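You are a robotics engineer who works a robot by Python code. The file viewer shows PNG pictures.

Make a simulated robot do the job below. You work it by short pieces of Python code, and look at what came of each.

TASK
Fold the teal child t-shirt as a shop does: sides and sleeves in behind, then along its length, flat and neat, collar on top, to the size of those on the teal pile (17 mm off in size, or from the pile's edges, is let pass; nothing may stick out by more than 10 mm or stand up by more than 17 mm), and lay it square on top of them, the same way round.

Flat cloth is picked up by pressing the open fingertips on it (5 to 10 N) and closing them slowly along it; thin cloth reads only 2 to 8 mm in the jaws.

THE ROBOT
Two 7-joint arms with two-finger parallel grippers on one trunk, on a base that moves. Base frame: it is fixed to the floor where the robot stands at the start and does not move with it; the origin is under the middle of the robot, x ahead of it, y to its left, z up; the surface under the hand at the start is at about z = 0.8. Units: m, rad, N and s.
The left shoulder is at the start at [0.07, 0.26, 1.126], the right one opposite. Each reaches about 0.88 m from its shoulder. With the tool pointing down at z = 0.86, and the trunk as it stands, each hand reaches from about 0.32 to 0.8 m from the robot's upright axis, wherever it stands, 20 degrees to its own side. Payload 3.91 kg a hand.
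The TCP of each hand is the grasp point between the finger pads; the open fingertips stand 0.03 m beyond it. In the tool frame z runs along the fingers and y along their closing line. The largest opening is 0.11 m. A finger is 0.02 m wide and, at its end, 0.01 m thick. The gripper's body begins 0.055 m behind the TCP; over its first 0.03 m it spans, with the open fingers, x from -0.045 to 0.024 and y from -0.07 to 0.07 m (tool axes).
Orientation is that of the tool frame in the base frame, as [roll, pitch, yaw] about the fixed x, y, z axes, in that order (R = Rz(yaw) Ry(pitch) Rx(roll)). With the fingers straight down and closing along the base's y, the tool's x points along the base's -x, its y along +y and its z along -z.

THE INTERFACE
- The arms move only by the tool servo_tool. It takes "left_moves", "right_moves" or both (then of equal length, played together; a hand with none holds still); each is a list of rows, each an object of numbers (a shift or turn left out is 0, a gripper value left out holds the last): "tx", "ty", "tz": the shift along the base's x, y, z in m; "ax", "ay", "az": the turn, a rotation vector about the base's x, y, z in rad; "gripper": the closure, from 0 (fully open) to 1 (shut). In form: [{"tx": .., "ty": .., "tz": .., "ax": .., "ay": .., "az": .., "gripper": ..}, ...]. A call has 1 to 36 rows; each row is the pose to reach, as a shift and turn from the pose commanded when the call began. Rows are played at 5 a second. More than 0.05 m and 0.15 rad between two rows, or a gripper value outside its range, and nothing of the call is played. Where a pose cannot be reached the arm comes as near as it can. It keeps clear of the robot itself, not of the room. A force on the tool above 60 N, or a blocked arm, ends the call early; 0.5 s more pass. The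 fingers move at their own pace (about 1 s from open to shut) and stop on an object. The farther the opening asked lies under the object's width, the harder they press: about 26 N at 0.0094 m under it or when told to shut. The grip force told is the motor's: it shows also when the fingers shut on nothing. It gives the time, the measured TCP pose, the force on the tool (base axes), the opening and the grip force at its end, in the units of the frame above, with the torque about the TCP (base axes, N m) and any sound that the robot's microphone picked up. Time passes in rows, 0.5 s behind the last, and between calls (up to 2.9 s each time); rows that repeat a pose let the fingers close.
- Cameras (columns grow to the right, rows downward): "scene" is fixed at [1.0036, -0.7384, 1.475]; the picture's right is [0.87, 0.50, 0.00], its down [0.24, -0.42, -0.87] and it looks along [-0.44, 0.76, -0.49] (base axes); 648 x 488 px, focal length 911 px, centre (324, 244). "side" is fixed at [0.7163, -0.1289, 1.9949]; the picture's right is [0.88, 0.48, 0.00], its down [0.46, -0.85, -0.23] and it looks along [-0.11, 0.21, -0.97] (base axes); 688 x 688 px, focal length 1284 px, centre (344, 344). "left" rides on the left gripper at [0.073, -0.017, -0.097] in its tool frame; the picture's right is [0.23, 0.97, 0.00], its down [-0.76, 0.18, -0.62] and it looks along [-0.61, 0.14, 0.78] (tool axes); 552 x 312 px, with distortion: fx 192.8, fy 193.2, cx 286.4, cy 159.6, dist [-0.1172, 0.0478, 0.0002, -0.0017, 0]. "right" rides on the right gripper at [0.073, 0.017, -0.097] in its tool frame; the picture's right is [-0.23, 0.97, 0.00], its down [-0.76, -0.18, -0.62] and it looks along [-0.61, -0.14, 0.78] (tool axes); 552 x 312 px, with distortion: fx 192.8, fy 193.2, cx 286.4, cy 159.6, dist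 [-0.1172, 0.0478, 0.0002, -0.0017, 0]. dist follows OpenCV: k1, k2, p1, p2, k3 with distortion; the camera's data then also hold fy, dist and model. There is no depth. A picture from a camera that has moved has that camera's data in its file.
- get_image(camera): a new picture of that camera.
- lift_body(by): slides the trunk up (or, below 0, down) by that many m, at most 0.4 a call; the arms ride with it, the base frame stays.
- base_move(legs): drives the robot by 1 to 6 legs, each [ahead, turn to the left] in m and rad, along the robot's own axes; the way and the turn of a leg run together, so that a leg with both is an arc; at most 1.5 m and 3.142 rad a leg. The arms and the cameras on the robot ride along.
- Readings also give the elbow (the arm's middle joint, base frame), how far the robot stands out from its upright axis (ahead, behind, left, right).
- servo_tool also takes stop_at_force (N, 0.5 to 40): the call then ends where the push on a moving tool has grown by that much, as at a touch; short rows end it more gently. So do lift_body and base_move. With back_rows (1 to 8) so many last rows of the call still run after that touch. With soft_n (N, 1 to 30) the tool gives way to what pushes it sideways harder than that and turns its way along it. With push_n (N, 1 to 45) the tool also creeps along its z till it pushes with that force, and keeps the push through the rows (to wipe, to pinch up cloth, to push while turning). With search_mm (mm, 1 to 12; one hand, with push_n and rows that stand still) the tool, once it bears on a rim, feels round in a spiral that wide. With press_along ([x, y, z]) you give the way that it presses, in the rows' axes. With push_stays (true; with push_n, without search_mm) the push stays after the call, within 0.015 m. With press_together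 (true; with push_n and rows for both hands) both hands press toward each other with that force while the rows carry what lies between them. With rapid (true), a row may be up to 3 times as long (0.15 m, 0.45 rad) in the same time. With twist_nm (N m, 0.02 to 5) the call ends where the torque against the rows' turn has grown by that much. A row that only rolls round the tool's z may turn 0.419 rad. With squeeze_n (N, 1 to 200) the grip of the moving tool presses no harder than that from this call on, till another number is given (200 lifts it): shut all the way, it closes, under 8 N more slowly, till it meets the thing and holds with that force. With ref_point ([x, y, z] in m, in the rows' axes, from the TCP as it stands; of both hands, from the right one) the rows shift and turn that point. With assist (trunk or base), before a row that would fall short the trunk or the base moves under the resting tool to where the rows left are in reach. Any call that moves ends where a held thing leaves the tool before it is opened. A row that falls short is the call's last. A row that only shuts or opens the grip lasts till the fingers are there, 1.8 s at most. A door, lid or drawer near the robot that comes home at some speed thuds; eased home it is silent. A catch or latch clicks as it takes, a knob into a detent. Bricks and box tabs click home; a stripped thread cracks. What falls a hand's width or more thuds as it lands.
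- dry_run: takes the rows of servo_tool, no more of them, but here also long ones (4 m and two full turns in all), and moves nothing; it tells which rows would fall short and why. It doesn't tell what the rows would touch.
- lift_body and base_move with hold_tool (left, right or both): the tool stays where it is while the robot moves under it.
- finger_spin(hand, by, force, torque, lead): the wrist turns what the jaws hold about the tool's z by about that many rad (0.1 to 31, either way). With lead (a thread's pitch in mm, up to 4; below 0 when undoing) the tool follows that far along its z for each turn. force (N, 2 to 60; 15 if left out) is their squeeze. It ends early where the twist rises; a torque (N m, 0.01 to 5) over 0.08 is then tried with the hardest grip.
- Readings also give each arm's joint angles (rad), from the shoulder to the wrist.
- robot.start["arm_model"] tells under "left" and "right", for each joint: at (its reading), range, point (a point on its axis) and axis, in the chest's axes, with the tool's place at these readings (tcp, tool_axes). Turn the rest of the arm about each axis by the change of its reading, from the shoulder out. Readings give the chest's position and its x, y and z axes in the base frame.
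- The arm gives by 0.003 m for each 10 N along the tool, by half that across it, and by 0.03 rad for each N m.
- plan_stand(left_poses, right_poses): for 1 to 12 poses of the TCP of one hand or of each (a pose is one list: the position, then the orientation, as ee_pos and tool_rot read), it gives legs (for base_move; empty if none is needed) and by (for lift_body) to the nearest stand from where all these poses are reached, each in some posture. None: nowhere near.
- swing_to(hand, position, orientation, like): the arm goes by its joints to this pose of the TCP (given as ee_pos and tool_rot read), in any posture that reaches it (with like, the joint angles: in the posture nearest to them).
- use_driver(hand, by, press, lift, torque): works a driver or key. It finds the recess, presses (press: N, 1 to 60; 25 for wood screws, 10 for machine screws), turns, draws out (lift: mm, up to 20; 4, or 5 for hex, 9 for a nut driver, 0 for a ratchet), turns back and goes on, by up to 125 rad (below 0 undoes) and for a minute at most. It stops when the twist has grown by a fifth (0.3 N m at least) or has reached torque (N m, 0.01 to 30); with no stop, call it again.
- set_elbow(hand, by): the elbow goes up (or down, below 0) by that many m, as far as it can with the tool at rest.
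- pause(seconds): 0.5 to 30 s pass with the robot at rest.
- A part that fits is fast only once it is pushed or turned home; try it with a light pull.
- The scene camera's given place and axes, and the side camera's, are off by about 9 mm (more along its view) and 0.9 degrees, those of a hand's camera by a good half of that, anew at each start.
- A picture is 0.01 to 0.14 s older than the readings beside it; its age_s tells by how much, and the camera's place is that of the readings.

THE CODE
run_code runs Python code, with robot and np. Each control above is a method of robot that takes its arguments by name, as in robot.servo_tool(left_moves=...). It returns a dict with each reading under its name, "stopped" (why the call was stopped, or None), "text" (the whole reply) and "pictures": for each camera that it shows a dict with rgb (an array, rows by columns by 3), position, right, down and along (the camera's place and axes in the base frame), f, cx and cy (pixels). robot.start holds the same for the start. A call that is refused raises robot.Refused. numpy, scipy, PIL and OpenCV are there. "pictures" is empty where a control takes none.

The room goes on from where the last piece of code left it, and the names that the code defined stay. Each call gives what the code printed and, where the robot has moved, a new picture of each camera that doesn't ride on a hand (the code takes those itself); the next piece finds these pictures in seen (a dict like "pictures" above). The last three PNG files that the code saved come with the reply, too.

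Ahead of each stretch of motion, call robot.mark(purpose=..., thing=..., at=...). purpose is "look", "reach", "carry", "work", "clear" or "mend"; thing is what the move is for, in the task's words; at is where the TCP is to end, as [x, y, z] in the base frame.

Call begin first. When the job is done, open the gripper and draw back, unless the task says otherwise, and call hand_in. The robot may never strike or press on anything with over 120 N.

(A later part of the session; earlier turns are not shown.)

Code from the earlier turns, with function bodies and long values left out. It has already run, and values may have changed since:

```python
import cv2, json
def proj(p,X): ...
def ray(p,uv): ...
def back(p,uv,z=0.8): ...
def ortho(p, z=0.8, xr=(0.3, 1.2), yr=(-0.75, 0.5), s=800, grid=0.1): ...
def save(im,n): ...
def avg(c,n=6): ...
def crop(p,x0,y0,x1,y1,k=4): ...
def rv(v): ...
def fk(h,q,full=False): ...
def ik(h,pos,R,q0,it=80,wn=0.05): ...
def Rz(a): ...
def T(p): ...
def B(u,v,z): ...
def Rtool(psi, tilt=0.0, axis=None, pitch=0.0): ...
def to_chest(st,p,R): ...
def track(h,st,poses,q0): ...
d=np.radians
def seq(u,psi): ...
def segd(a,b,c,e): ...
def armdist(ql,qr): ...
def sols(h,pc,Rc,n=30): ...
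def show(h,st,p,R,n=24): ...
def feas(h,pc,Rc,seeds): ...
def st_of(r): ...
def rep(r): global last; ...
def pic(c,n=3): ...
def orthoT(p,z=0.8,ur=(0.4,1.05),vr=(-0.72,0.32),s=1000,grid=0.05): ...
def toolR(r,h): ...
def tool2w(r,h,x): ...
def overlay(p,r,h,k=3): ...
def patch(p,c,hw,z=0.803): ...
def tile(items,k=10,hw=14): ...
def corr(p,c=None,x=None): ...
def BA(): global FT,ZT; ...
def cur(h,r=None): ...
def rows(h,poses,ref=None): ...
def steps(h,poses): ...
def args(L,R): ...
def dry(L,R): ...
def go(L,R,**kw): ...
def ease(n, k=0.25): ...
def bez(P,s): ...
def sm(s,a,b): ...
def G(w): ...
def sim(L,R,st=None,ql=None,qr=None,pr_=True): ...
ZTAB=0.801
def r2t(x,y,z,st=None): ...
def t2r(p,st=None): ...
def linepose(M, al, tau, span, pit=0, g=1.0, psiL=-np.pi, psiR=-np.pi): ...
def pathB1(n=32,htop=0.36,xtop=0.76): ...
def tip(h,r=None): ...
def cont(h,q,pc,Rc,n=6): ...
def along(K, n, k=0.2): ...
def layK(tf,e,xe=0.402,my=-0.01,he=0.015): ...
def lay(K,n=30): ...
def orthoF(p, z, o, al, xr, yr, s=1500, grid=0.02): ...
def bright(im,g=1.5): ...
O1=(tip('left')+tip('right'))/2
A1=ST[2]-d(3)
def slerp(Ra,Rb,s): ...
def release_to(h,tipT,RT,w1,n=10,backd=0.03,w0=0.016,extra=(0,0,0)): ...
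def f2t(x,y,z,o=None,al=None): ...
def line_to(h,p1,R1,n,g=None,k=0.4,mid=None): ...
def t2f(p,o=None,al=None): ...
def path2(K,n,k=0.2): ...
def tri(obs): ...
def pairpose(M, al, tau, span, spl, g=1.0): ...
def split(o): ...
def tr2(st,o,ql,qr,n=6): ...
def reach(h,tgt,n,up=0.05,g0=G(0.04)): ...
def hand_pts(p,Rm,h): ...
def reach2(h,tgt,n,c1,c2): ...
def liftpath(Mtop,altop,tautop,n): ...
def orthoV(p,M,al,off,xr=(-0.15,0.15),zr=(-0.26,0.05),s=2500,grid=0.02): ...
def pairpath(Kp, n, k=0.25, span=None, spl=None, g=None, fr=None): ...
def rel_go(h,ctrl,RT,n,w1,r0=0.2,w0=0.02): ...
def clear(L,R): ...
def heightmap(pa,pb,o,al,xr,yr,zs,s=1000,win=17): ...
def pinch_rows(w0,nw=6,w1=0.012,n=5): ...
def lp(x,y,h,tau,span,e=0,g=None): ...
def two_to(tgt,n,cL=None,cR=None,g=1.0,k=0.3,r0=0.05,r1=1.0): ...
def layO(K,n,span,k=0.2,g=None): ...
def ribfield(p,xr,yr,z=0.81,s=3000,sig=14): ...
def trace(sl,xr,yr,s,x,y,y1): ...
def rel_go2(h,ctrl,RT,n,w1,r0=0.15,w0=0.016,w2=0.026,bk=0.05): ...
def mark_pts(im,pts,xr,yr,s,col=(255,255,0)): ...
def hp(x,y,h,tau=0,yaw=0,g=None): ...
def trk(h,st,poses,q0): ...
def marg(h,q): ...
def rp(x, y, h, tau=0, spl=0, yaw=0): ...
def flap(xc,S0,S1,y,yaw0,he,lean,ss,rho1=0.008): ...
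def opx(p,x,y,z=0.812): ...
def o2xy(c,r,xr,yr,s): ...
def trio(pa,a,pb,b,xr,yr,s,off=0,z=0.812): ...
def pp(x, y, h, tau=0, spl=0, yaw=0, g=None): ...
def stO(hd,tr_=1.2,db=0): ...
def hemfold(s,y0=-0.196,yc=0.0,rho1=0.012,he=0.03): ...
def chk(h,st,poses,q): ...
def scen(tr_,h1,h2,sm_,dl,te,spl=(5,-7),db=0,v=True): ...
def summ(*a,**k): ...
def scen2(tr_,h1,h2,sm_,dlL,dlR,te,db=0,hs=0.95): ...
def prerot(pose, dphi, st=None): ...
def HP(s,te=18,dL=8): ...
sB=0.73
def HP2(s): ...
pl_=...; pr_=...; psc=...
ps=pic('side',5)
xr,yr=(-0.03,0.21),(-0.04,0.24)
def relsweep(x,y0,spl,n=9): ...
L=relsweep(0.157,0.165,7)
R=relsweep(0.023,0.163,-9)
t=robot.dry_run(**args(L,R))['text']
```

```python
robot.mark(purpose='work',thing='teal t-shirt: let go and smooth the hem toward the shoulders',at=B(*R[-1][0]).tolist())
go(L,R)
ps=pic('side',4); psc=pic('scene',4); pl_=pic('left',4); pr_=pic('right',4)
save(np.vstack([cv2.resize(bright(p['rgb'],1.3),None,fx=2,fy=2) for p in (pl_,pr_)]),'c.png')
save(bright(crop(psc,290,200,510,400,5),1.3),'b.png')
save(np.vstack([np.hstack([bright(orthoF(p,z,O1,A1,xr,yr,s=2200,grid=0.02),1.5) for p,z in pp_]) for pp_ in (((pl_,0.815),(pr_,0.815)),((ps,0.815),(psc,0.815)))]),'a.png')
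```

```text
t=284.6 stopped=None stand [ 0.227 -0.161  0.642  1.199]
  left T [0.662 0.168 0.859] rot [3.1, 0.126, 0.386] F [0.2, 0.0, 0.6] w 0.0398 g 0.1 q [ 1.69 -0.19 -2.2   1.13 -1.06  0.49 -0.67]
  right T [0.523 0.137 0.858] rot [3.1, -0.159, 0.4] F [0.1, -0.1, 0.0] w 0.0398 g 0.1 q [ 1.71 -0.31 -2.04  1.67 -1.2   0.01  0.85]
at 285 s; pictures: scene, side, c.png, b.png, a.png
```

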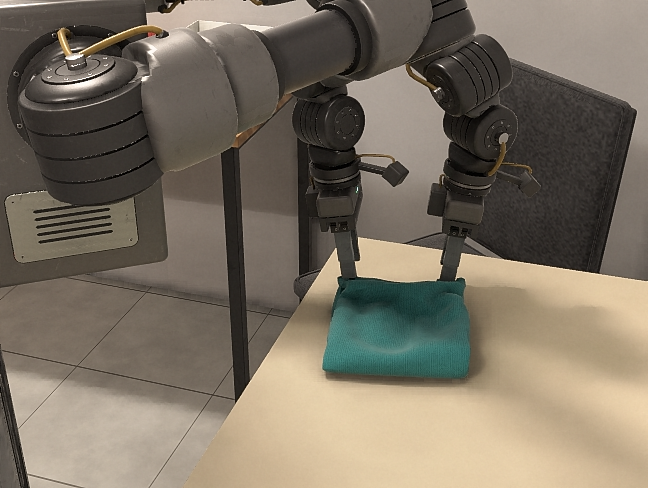

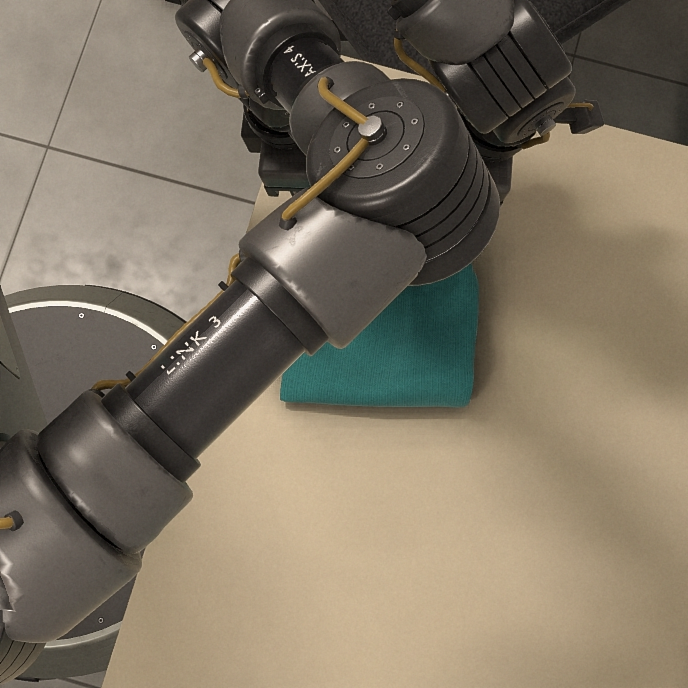

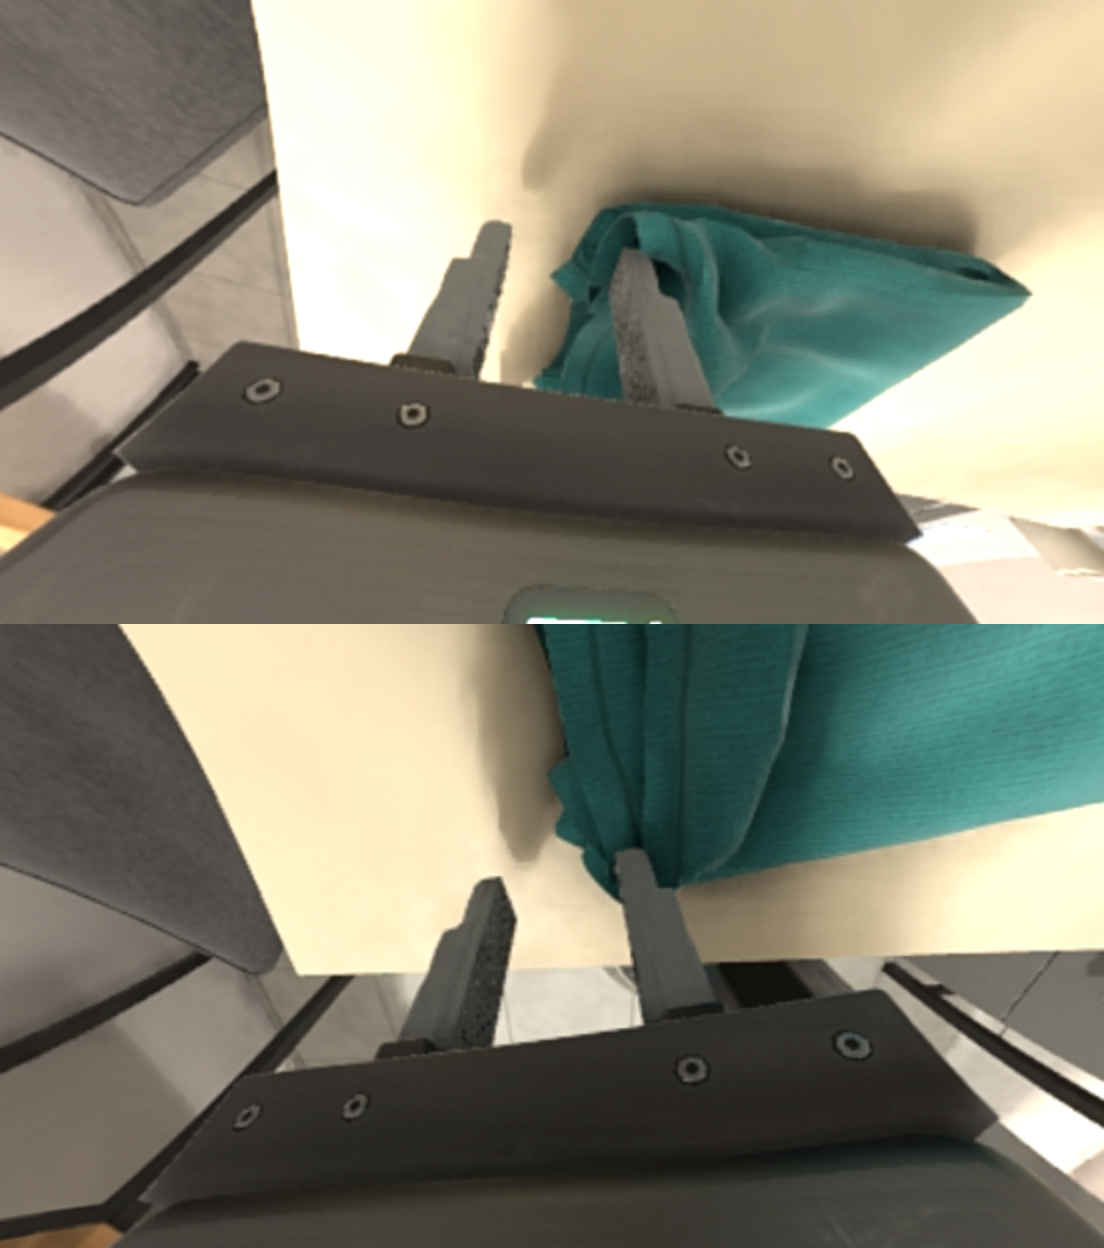

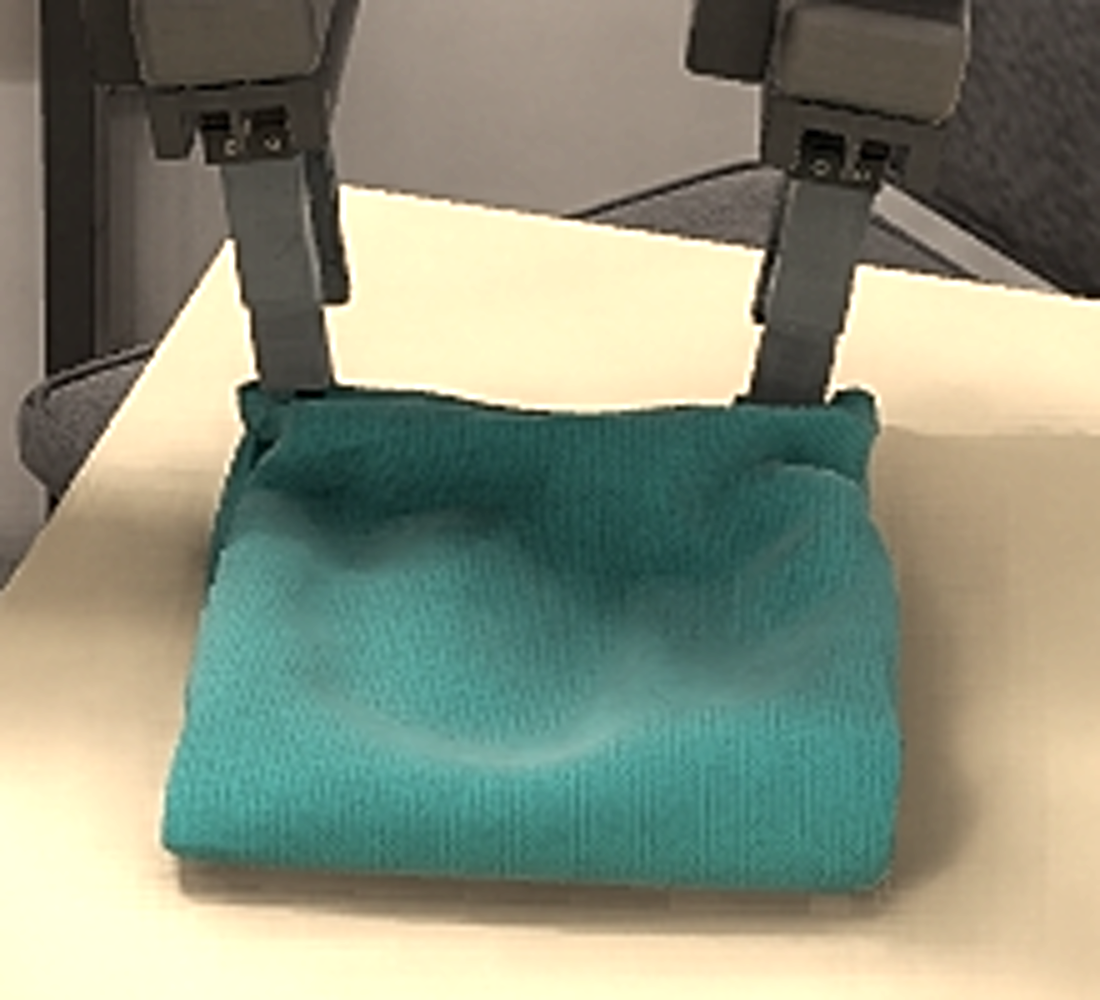

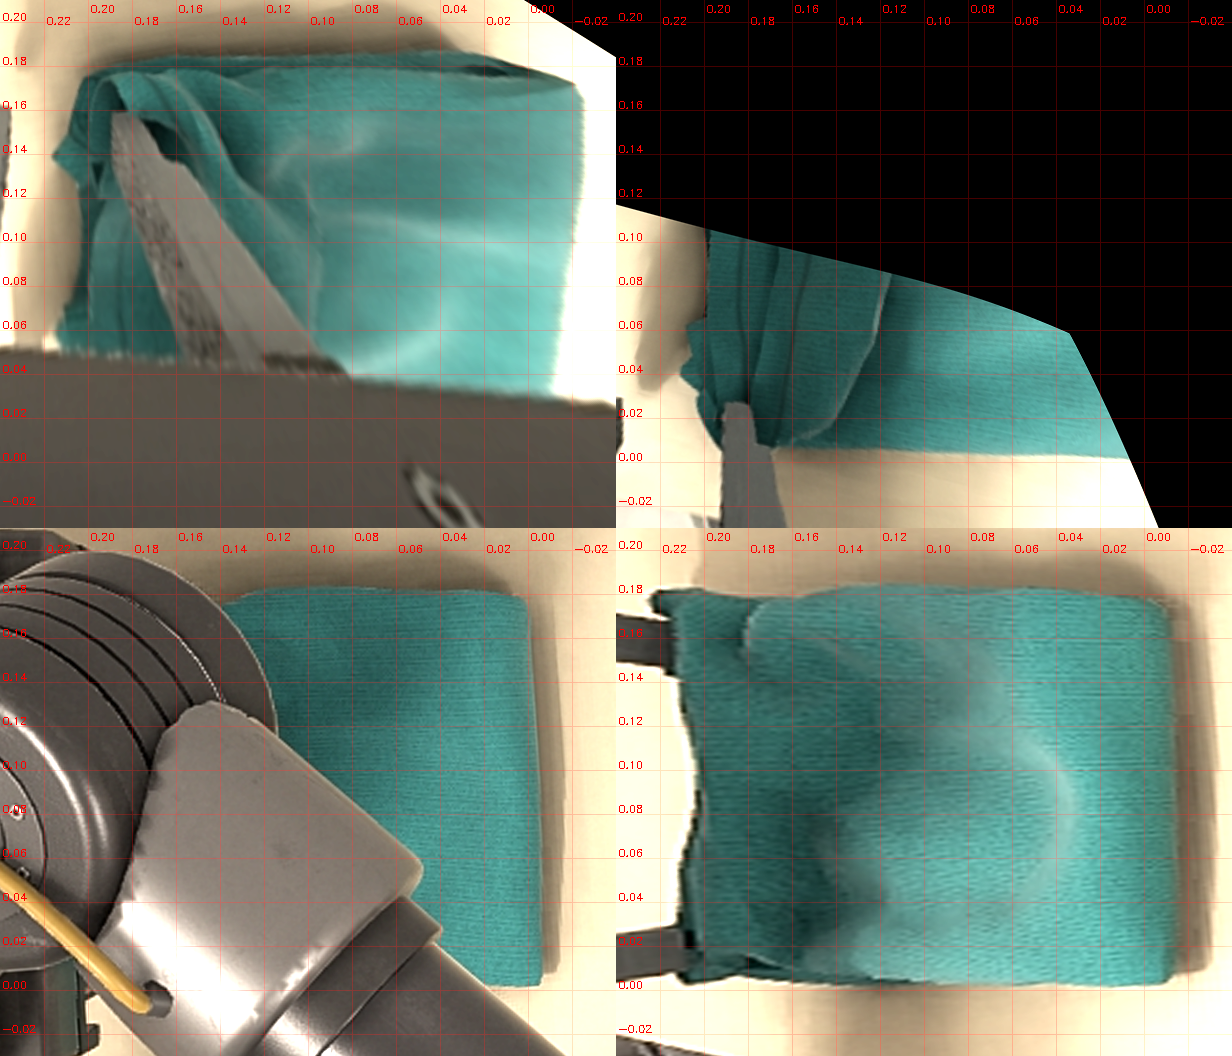

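```python
ZP=0.857
def pt(u,v,z,tau=0,spl=0,yaw=0,g=None):
    # table frame; closing along v, camera far; tau>0: body to the left
    Rm=Rz(d(yaw))@Rtool(-np.pi,-d(tau),pitch=d(spl)); return (np.array([u,v,z])-Rm[:,2]*0.03,Rm,g)
def pilechk(st,le):
    K_=[(-0.30,0.20,-le*0.7),(-0.35,0.15,-le),(-0.42,0.10,-le),(-0.48,0.03,-le),(-0.52,0.028,-le*0.6),(-0.565,0.025,-5)]
    LA=[pt(0.867,v,ZP+h,t,3) for v,h,t in K_]; RA=[pt(0.733,v,ZP+h,t,-11) for v,h,t in K_]
    a=trk('left',st,LA,[1.8,0.2,-1.9,1.6,-1.1,0.3,0.3]); b=trk('right',st,RA,[1.9,-0.2,-1.9,1.9,-1.2,0.1,0.2])
    el=[r2t(*(fk('right',y[0],True)[2][3]+[0,0,st[3]]),st=st) for y in b]
    print(np.round(st,2),le,'errL',np.round([x[1] for x in a],3),'errR',np.round([x[1] for x in b],3),'L j2/j4',np.round([x[0][[1,3]] for x in a[-3:]],2).tolist(),'R j2',np.round(b[0][0][1],2),'ad',round(min(armdist(x[0],y[0]) for x,y in zip(a,b)),3),'elbow v',round(min(e[1] for e in el),2))
for st in [(0.35,-0.22,d(-33),1.2),(0.35,-0.22,d(-40),1.2),(0.35,-0.26,d(-33),1.2),(0.35,-0.26,d(-37),1.2),(0.33,-0.24,d(-38),1.2)]:
    for le in (22,32): pilechk(st,le)
```

```text
[ 0.35 -0.22 -0.58  1.2 ] 22 errL [0.    0.    0.    0.05  0.007 0.007] errR [0. 0. 0. 0. 0. 0.] L j2/j4 [[-0.39, 0.74], [-0.39, 0.66], [-0.39, 0.63]] R j2 -0.11 ad 0.107 elbow v -0.76
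[ 0.35 -0.22 -0.58  1.2 ] 32 errL [0.    0.    0.069 0.158 0.089 0.001] errR [0. 0. 0. 0. 0. 0.] L j2/j4 [[-0.39, 0.8], [-0.39, 0.7], [-0.39, 0.65]] R j2 -0.03 ad 0.056 elbow v -0.78
[ 0.35 -0.22 -0.7   1.2 ] 22 errL [0. 0. 0. 0. 0. 0.] errR [0. 0. 0. 0. 0. 0.] L j2/j4 [[-0.19, 0.97], [-0.14, 0.95], [-0.14, 0.88]] R j2 -0.22 ad 0.141 elbow v -0.73
[ 0.35 -0.22 -0.7   1.2 ] 32 errL [0.    0.    0.    0.14  0.016 0.   ] errR [0. 0. 0. 0. 0. 0.] L j2/j4 [[-0.39, 0.88], [-0.32, 0.7], [-0.14, 0.85]] R j2 -0.15 ad 0.044 elbow v -0.76
[ 0.35 -0.26 -0.58  1.2 ] 22 errL [0. 0. 0. 0. 0. 0.] errR [0. 0. 0. 0. 0. 0.] L j2/j4 [[-0.27, 0.98], [-0.22, 0.96], [-0.21, 0.89]] R j2 -0.21 ad 0.141 elbow v -0.77
[ 0.35 -0.26 -0.58  1.2 ] 32 errL [0.    0.    0.    0.109 0.009 0.   ] errR [0. 0. 0. 0. 0. 0.] L j2/j4 [[-0.39, 0.88], [-0.39, 0.75], [-0.21, 0.88]] R j2 -0.13 ad 0.076 elbow v -0.8
[ 0.35 -0.26 -0.65  1.2 ] 22 errL [0. 0. 0. 0. 0. 0.] errR [0. 0. 0. 0. 0. 0.] L j2/j4 [[-0.13, 1.13], [-0.09, 1.12], [-0.08, 1.06]] R j2 -0.27 ad 0.141 elbow v -0.76
[ 0.35 -0.26 -0.65  1.2 ] 32 errL [0.    0.    0.    0.073 0.    0.   ] errR [0. 0. 0. 0. 0. 0.] L j2/j4 [[-0.39, 0.78], [-0.22, 0.9], [-0.08, 1.05]] R j2 -0.2 ad 0.087 elbow v -0.79
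[ 0.33 -0.24 -0.66  1.2 ] 22 errL [0. 0. 0. 0. 0. 0.] errR [0. 0. 0. 0. 0. 0.] L j2/j4 [[-0.19, 0.94], [-0.15, 0.92], [-0.14, 0.84]] R j2 -0.26 ad 0.141 elbow v -0.74
[ 0.33 -0.24 -0.66  1.2 ] 32 errL [0.    0.    0.003 0.151 0.03  0.   ] errR [0. 0. 0. 0. 0. 0.] L j2/j4 [[-0.39, 0.88], [-0.32, 0.67], [-0.14, 0.81]] R j2 -0.19 ad 0.047 elbow v -0.76
at 285 s; pictures: none, as the robot has not moved
```

```python
def reapp(x,spl0,spl1,n=12):
    o=[]
    for s in ease(n,0.25):
        y,h=bez([(0.212,0.028),(0.213,0.075),(0.14,0.085),(0.135,0.04),(0.166,0.02)],s)
        o.append(pp(x,y,h,2+2*s,spl0+(spl1-spl0)*s,-2+1*s,G(0.04+0.007*sm(s,0.2,0.6))))
    return o
L=reapp(0.158,7,5); R=reapp(0.0235,-9,-8)
t=robot.dry_run(**args(L,R))['text']; print(t,steps('left',L),min(clear(L,R)))
print([np.round(t2f(p+Rm[:,2]*0.03)[1:]-[0,ZTAB],3) for p,Rm,g in R])
```

```text
every row is in reach (np.float64(0.014616378879665382), 0.008224533659559594) 0.018
[array([0.212, 0.033]), array([0.209, 0.043]), array([0.201, 0.055]), array([0.188, 0.063]), array([0.175, 0.066]), array([0.163, 0.064]), array([0.154, 0.058]), array([0.15 , 0.049]), array([0.151, 0.038]), array([0.157, 0.028]), array([0.163, 0.022]), array([0.166, 0.02 ])]
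at 285 s; pictures: scene, side
```

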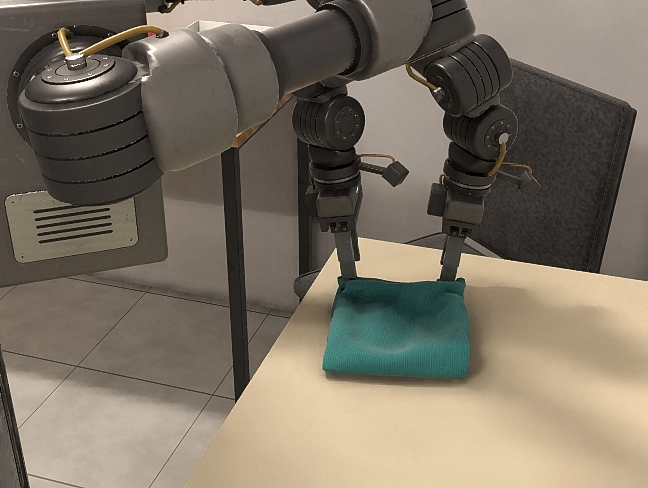

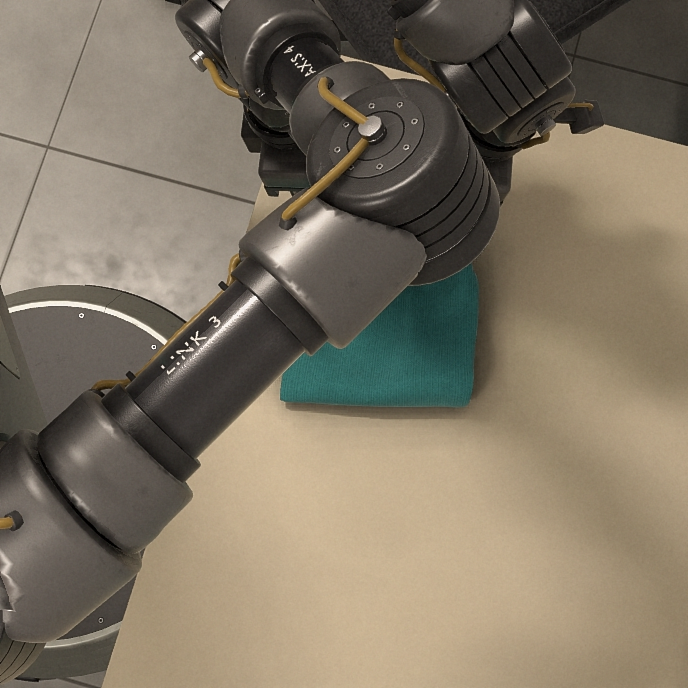

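```python
robot.mark(purpose='reach',thing='teal t-shirt: both corners of the open end',at=B(*R[-1][0]).tolist())
go(L[:6],R[:6])
ps=pic('side',4); psc=pic('scene',4); pl_=pic('left',5); pr_=pic('right',5)
save(np.vstack([cv2.resize(bright(p['rgb'],1.4),None,fx=2,fy=2) for p in (pl_,pr_)]),'c.png')
save(bright(crop(psc,290,200,510,400,5),1.3),'b.png')
xr,yr=(-0.02,0.2),(0.08,0.24)
save(np.hstack([bright(orthoF(p,z,O1,A1,xr,yr,s=3500,grid=0.01),1.7) for p,z in ((pl_,0.82),(pr_,0.82))]),'a.png')
print(t2f(T(corr(pl_)['position'])),t2f(T(corr(pr_)['position'])))
```

```text
t=286.4 stopped=None stand [ 0.227 -0.161  0.642  1.199]
  left T [0.673 0.119 0.894] rot [3.095, 0.105, 0.389] F [0.2, 0.3, 0.2] w 0.0456 g 0.1 q [ 1.74 -0.25 -2.12  1.17 -1.1   0.49 -0.58]
  right T [0.534 0.091 0.894] rot [3.089, -0.143, 0.398] F [0.3, 0.1, 0.2] w 0.0459 g 0.1 q [ 1.78 -0.19 -1.97  1.9  -1.24  0.02  0.95]
[0.245 0.18  0.983] [0.075 0.15  0.999]
at 286 s; pictures: scene, side, c.png, b.png, a.png
```

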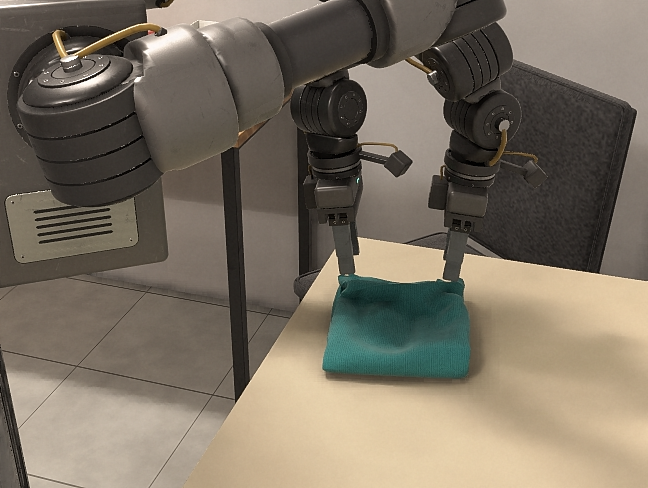

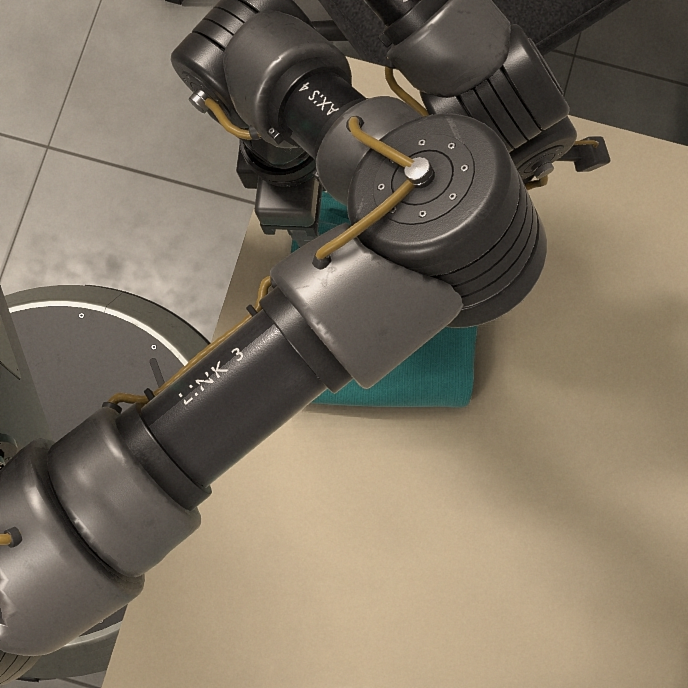

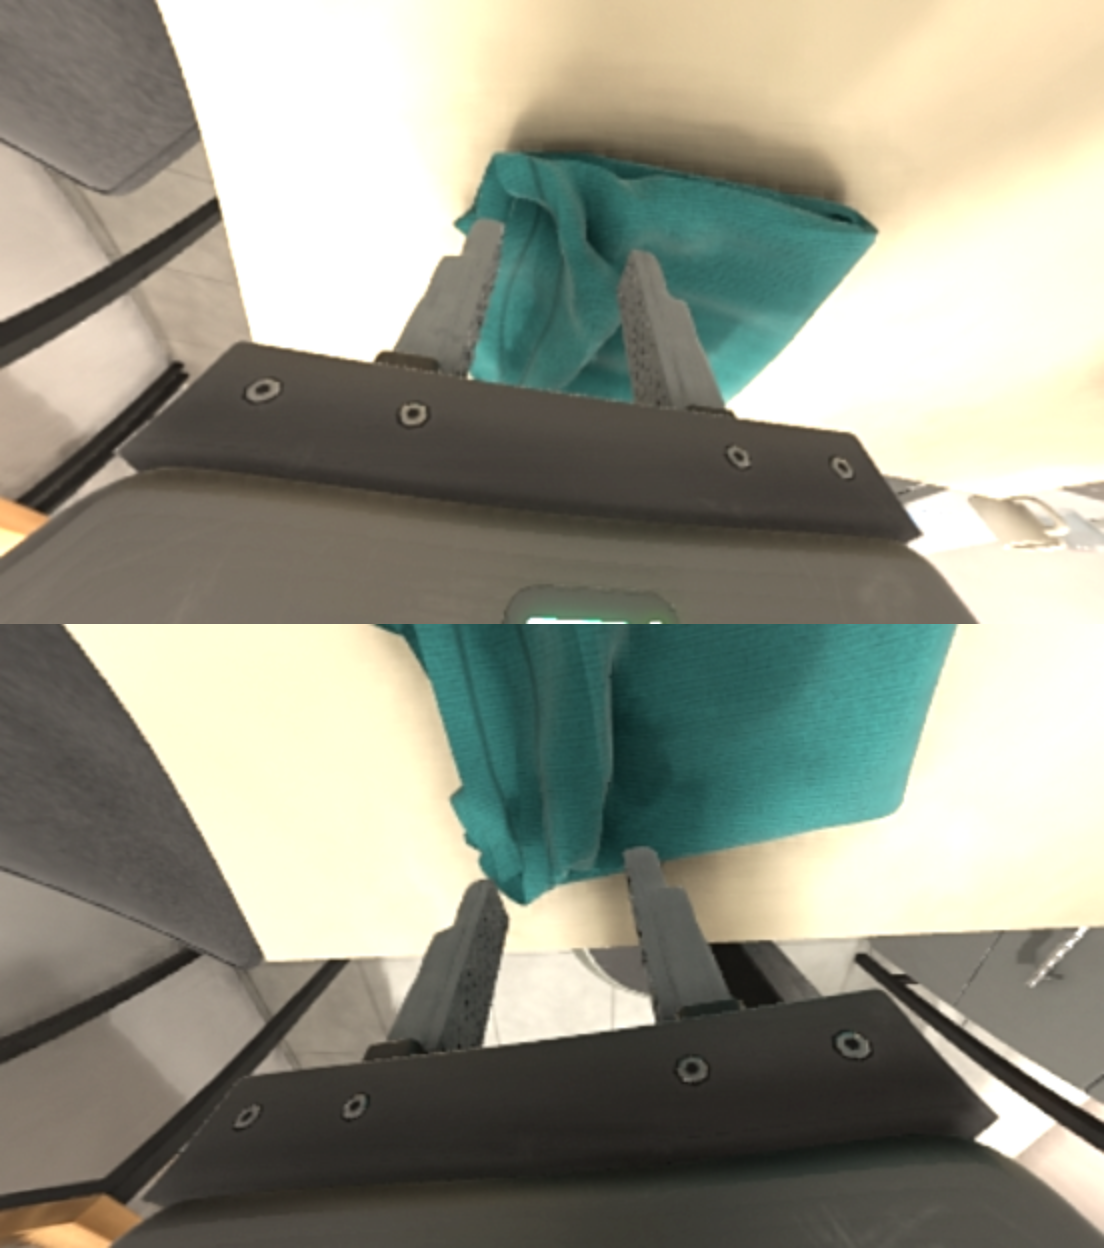

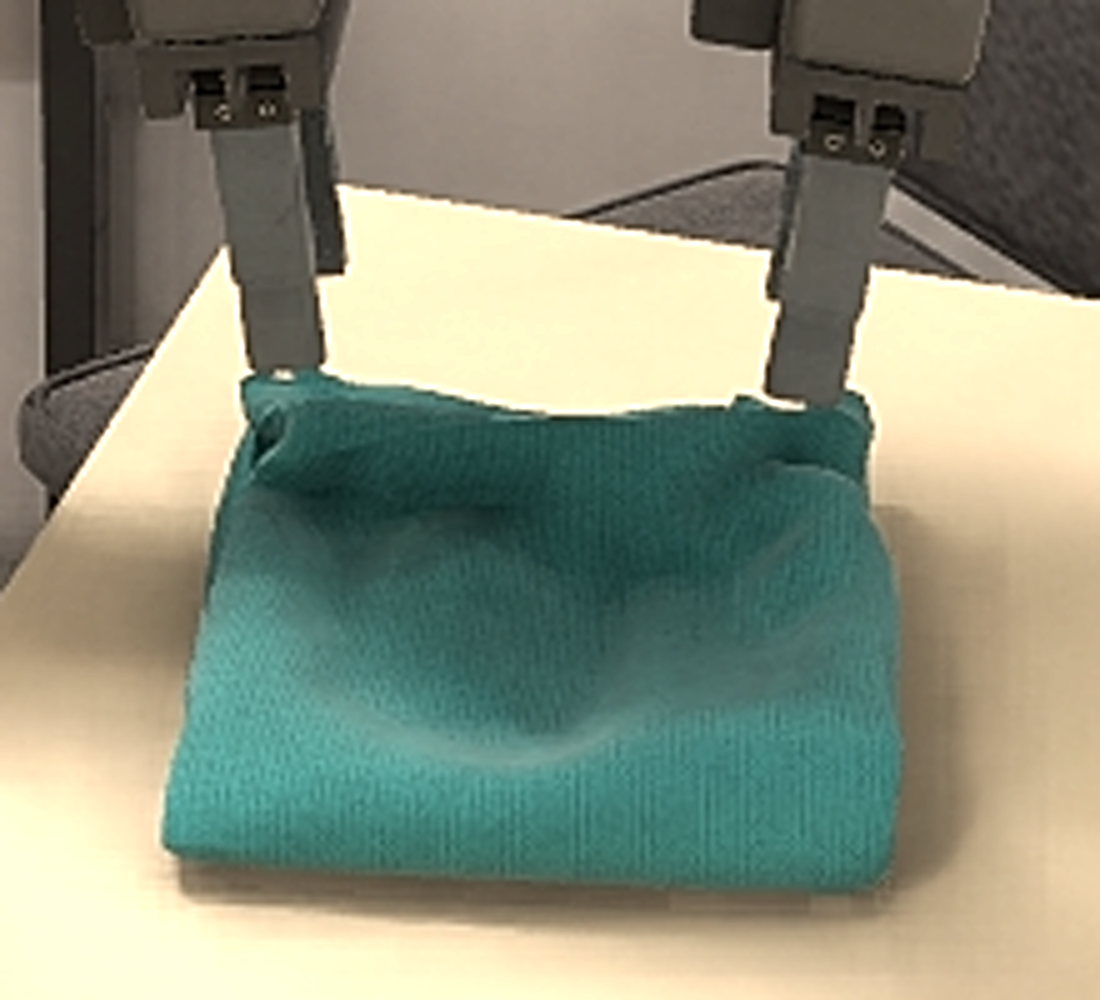

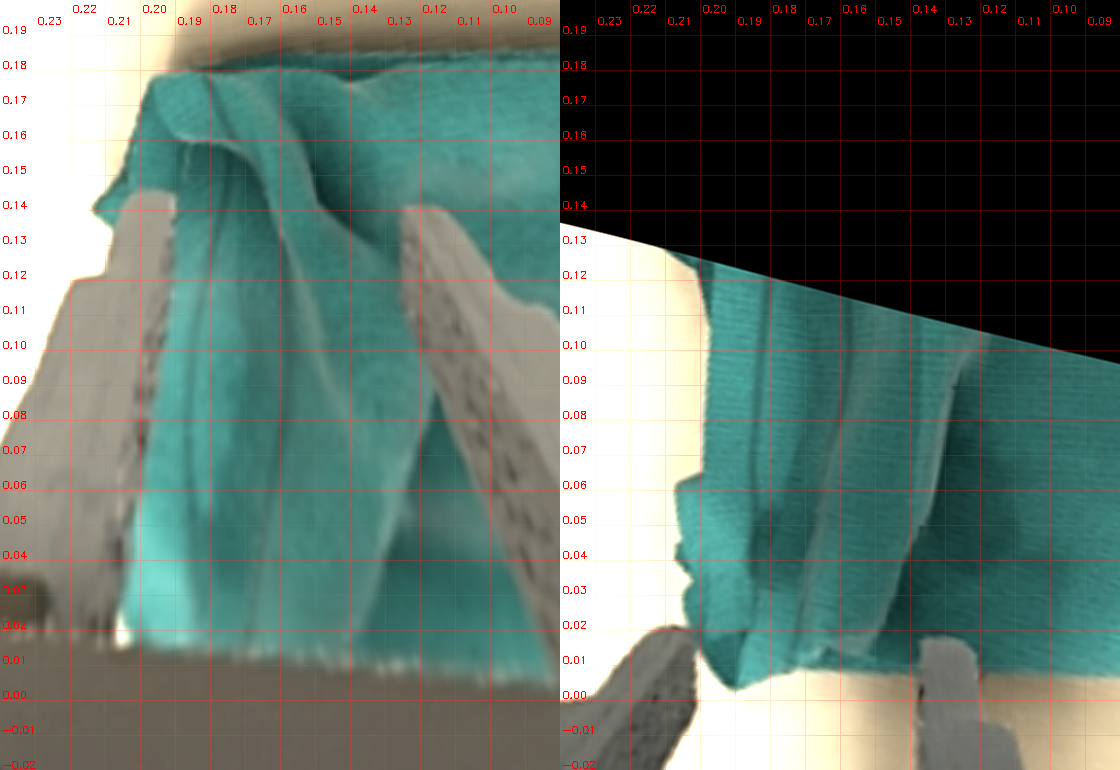

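```python
def reapp2(x,spl,n=8):
    o=[]
    for s in ease(n,0.3):
        y,h=bez([(0.163,0.064),(0.14,0.058),(0.14,0.032),(0.163,0.018)],s)
        o.append(pp(x,y,h,3+1*s,spl,-1,G(0.047)))
    return o
L=reapp2(0.158,5); R=reapp2(0.0235,-8)
t=robot.dry_run(**args(L,R))['text']; print(t,min(clear(L,R)))
if t=='every row is in reach':
    go(L,R)
    psc=pic('scene',4); pl_=pic('left',5); pr_=pic('right',5)
    save(np.vstack([cv2.resize(bright(p['rgb'],1.4),None,fx=2,fy=2) for p in (pl_,pr_)]),'c.png')
    save(bright(crop(psc,290,200,510,400,5),1.3),'b.png')
    save(np.hstack([bright(orthoF(p,z,O1,A1,xr,yr,s=3500,grid=0.01),1.7) for p,z in ((pl_,0.815),(pr_,0.815))]),'a.png')
```

```text
every row is in reach 0.018
t=288.6 stopped=None stand [ 0.227 -0.161  0.642  1.199]
  left T [0.672 0.119 0.849] rot [3.07, 0.086, 0.396] F [0.1, 0.0, 0.9] w 0.0456 g 0.3 q [ 1.65 -0.24 -2.14  1.14 -1.04  0.42 -0.58]
  right T [0.534 0.09  0.849] rot [3.07, -0.143, 0.415] F [0.5, 0.0, 0.1] w 0.0459 g 0.1 q [ 1.7  -0.22 -2.06  1.83 -1.2  -0.04  0.9 ]
at 289 s; pictures: scene, side, c.png, b.png, a.png
```

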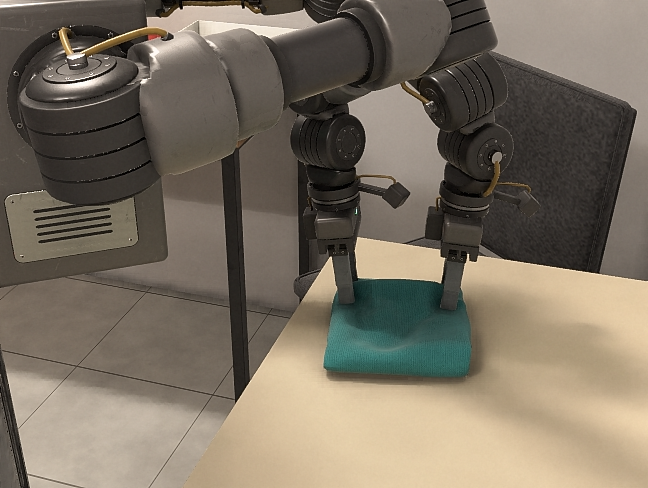

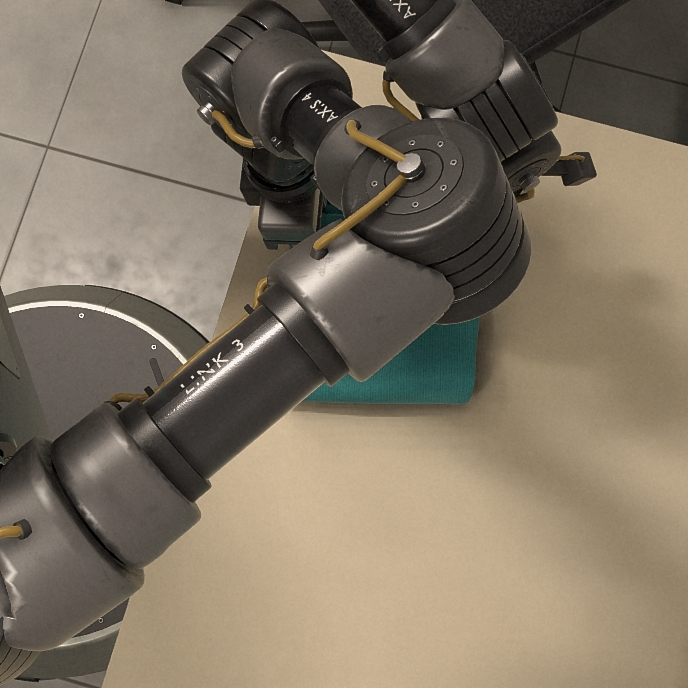

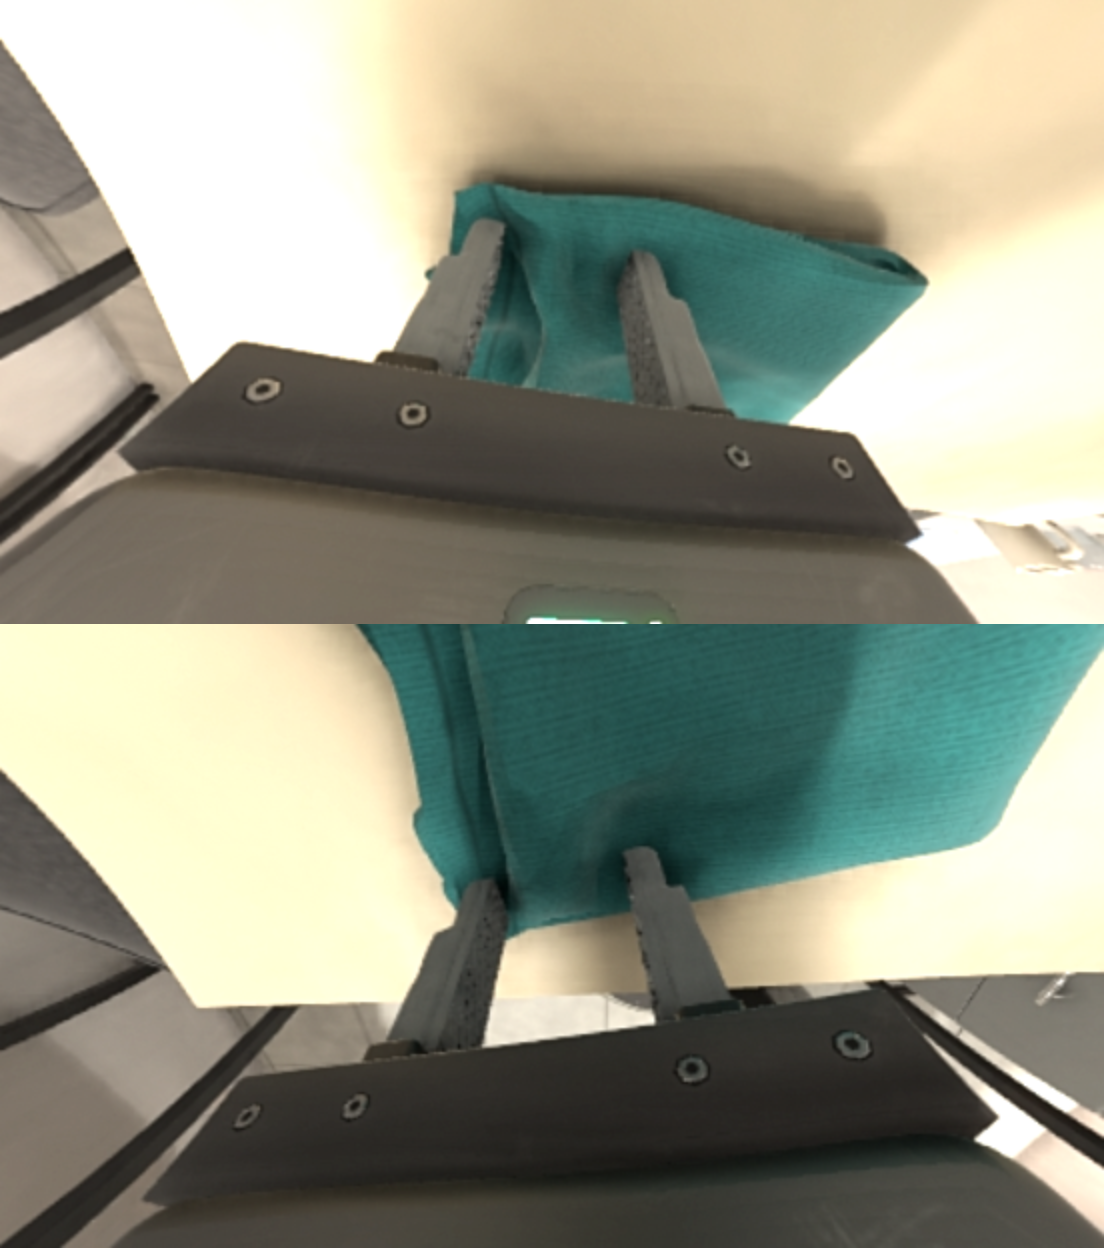

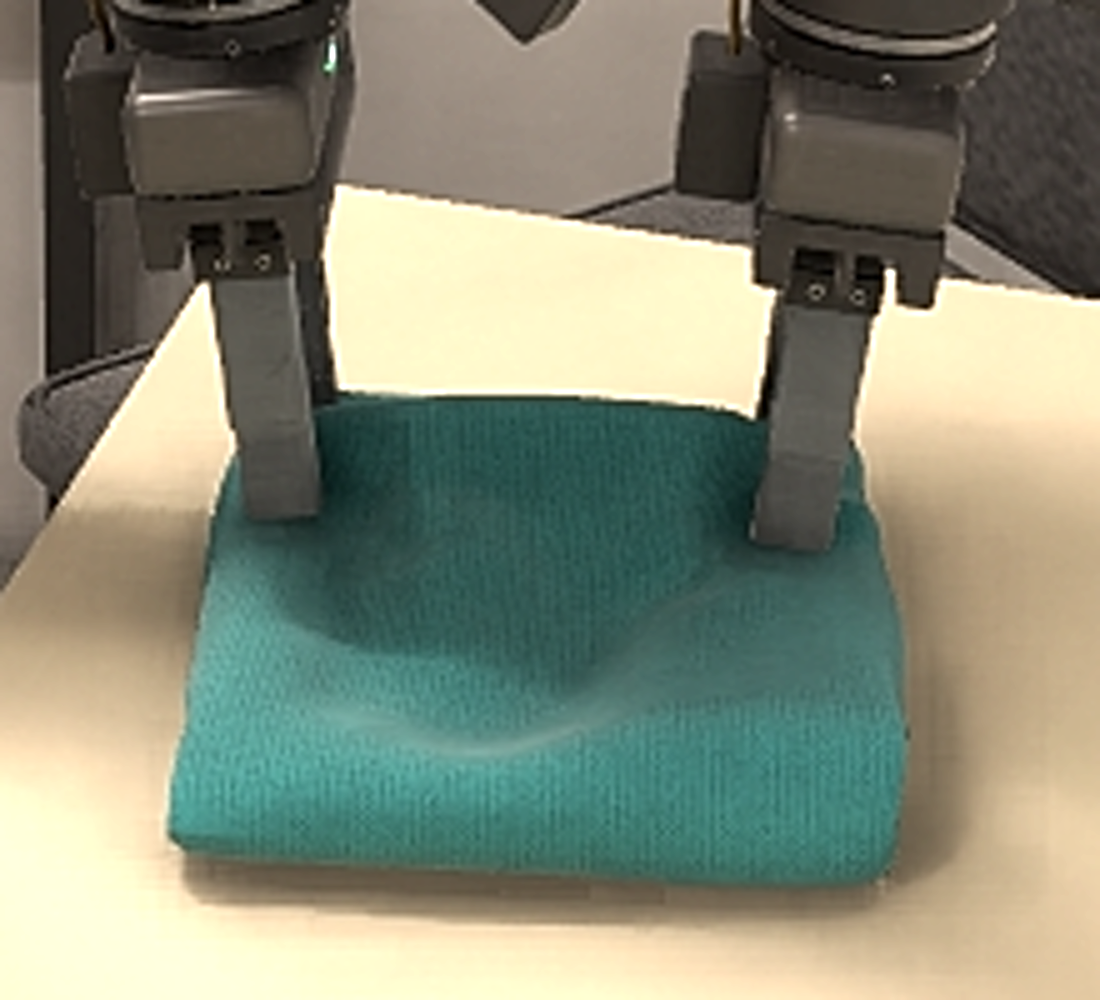

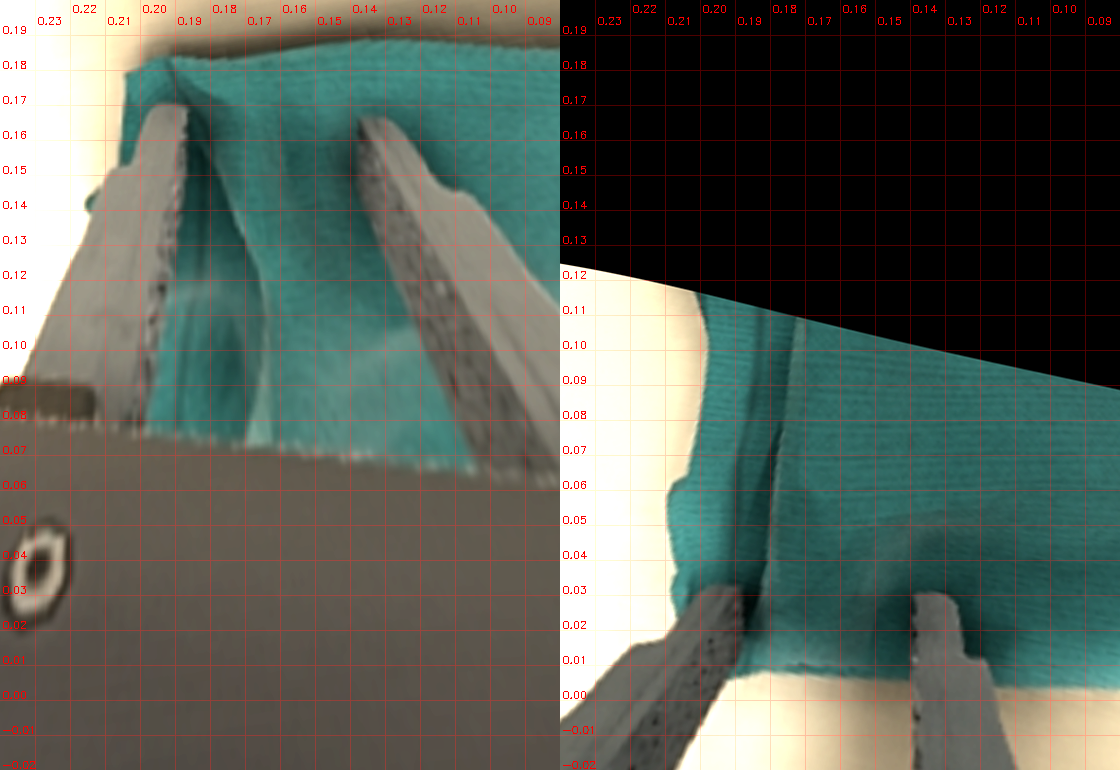

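```python
pr=pinch_rows(0.047,nw=6,w1=0.018,n=6)
r=robot.servo_tool(left_moves=pr,right_moves=pr,push_n=8); rep(r)
psc=pic('scene',4); pl_=pic('left',5); pr_=pic('right',5)
save(np.vstack([cv2.resize(bright(p['rgb'],1.4),None,fx=2,fy=2) for p in (pl_,pr_)]),'c.png')
save(bright(crop(psc,290,200,510,400,5),1.3),'b.png')
print(t2f(tip('left')),t2f(tip('right')))
```

```text
t=293.6 stopped=None stand [ 0.227 -0.161  0.642  1.199]
  left T [0.672 0.117 0.84 ] rot [3.068, 0.087, 0.4] F [0.9, -0.3, 8.0] w 0.0042 g 26.1 q [ 1.63 -0.25 -2.15  1.12 -1.03  0.41 -0.59]
  right T [0.535 0.09  0.838] rot [3.075, -0.141, 0.415] F [-0.5, 0.8, 7.6] w 0.0078 g 17.3 q [ 1.67 -0.22 -2.07  1.81 -1.19 -0.06  0.88]
[0.157 0.161 0.81 ] [0.025 0.162 0.808]
at 295 s; pictures: scene, side, c.png, b.png
```

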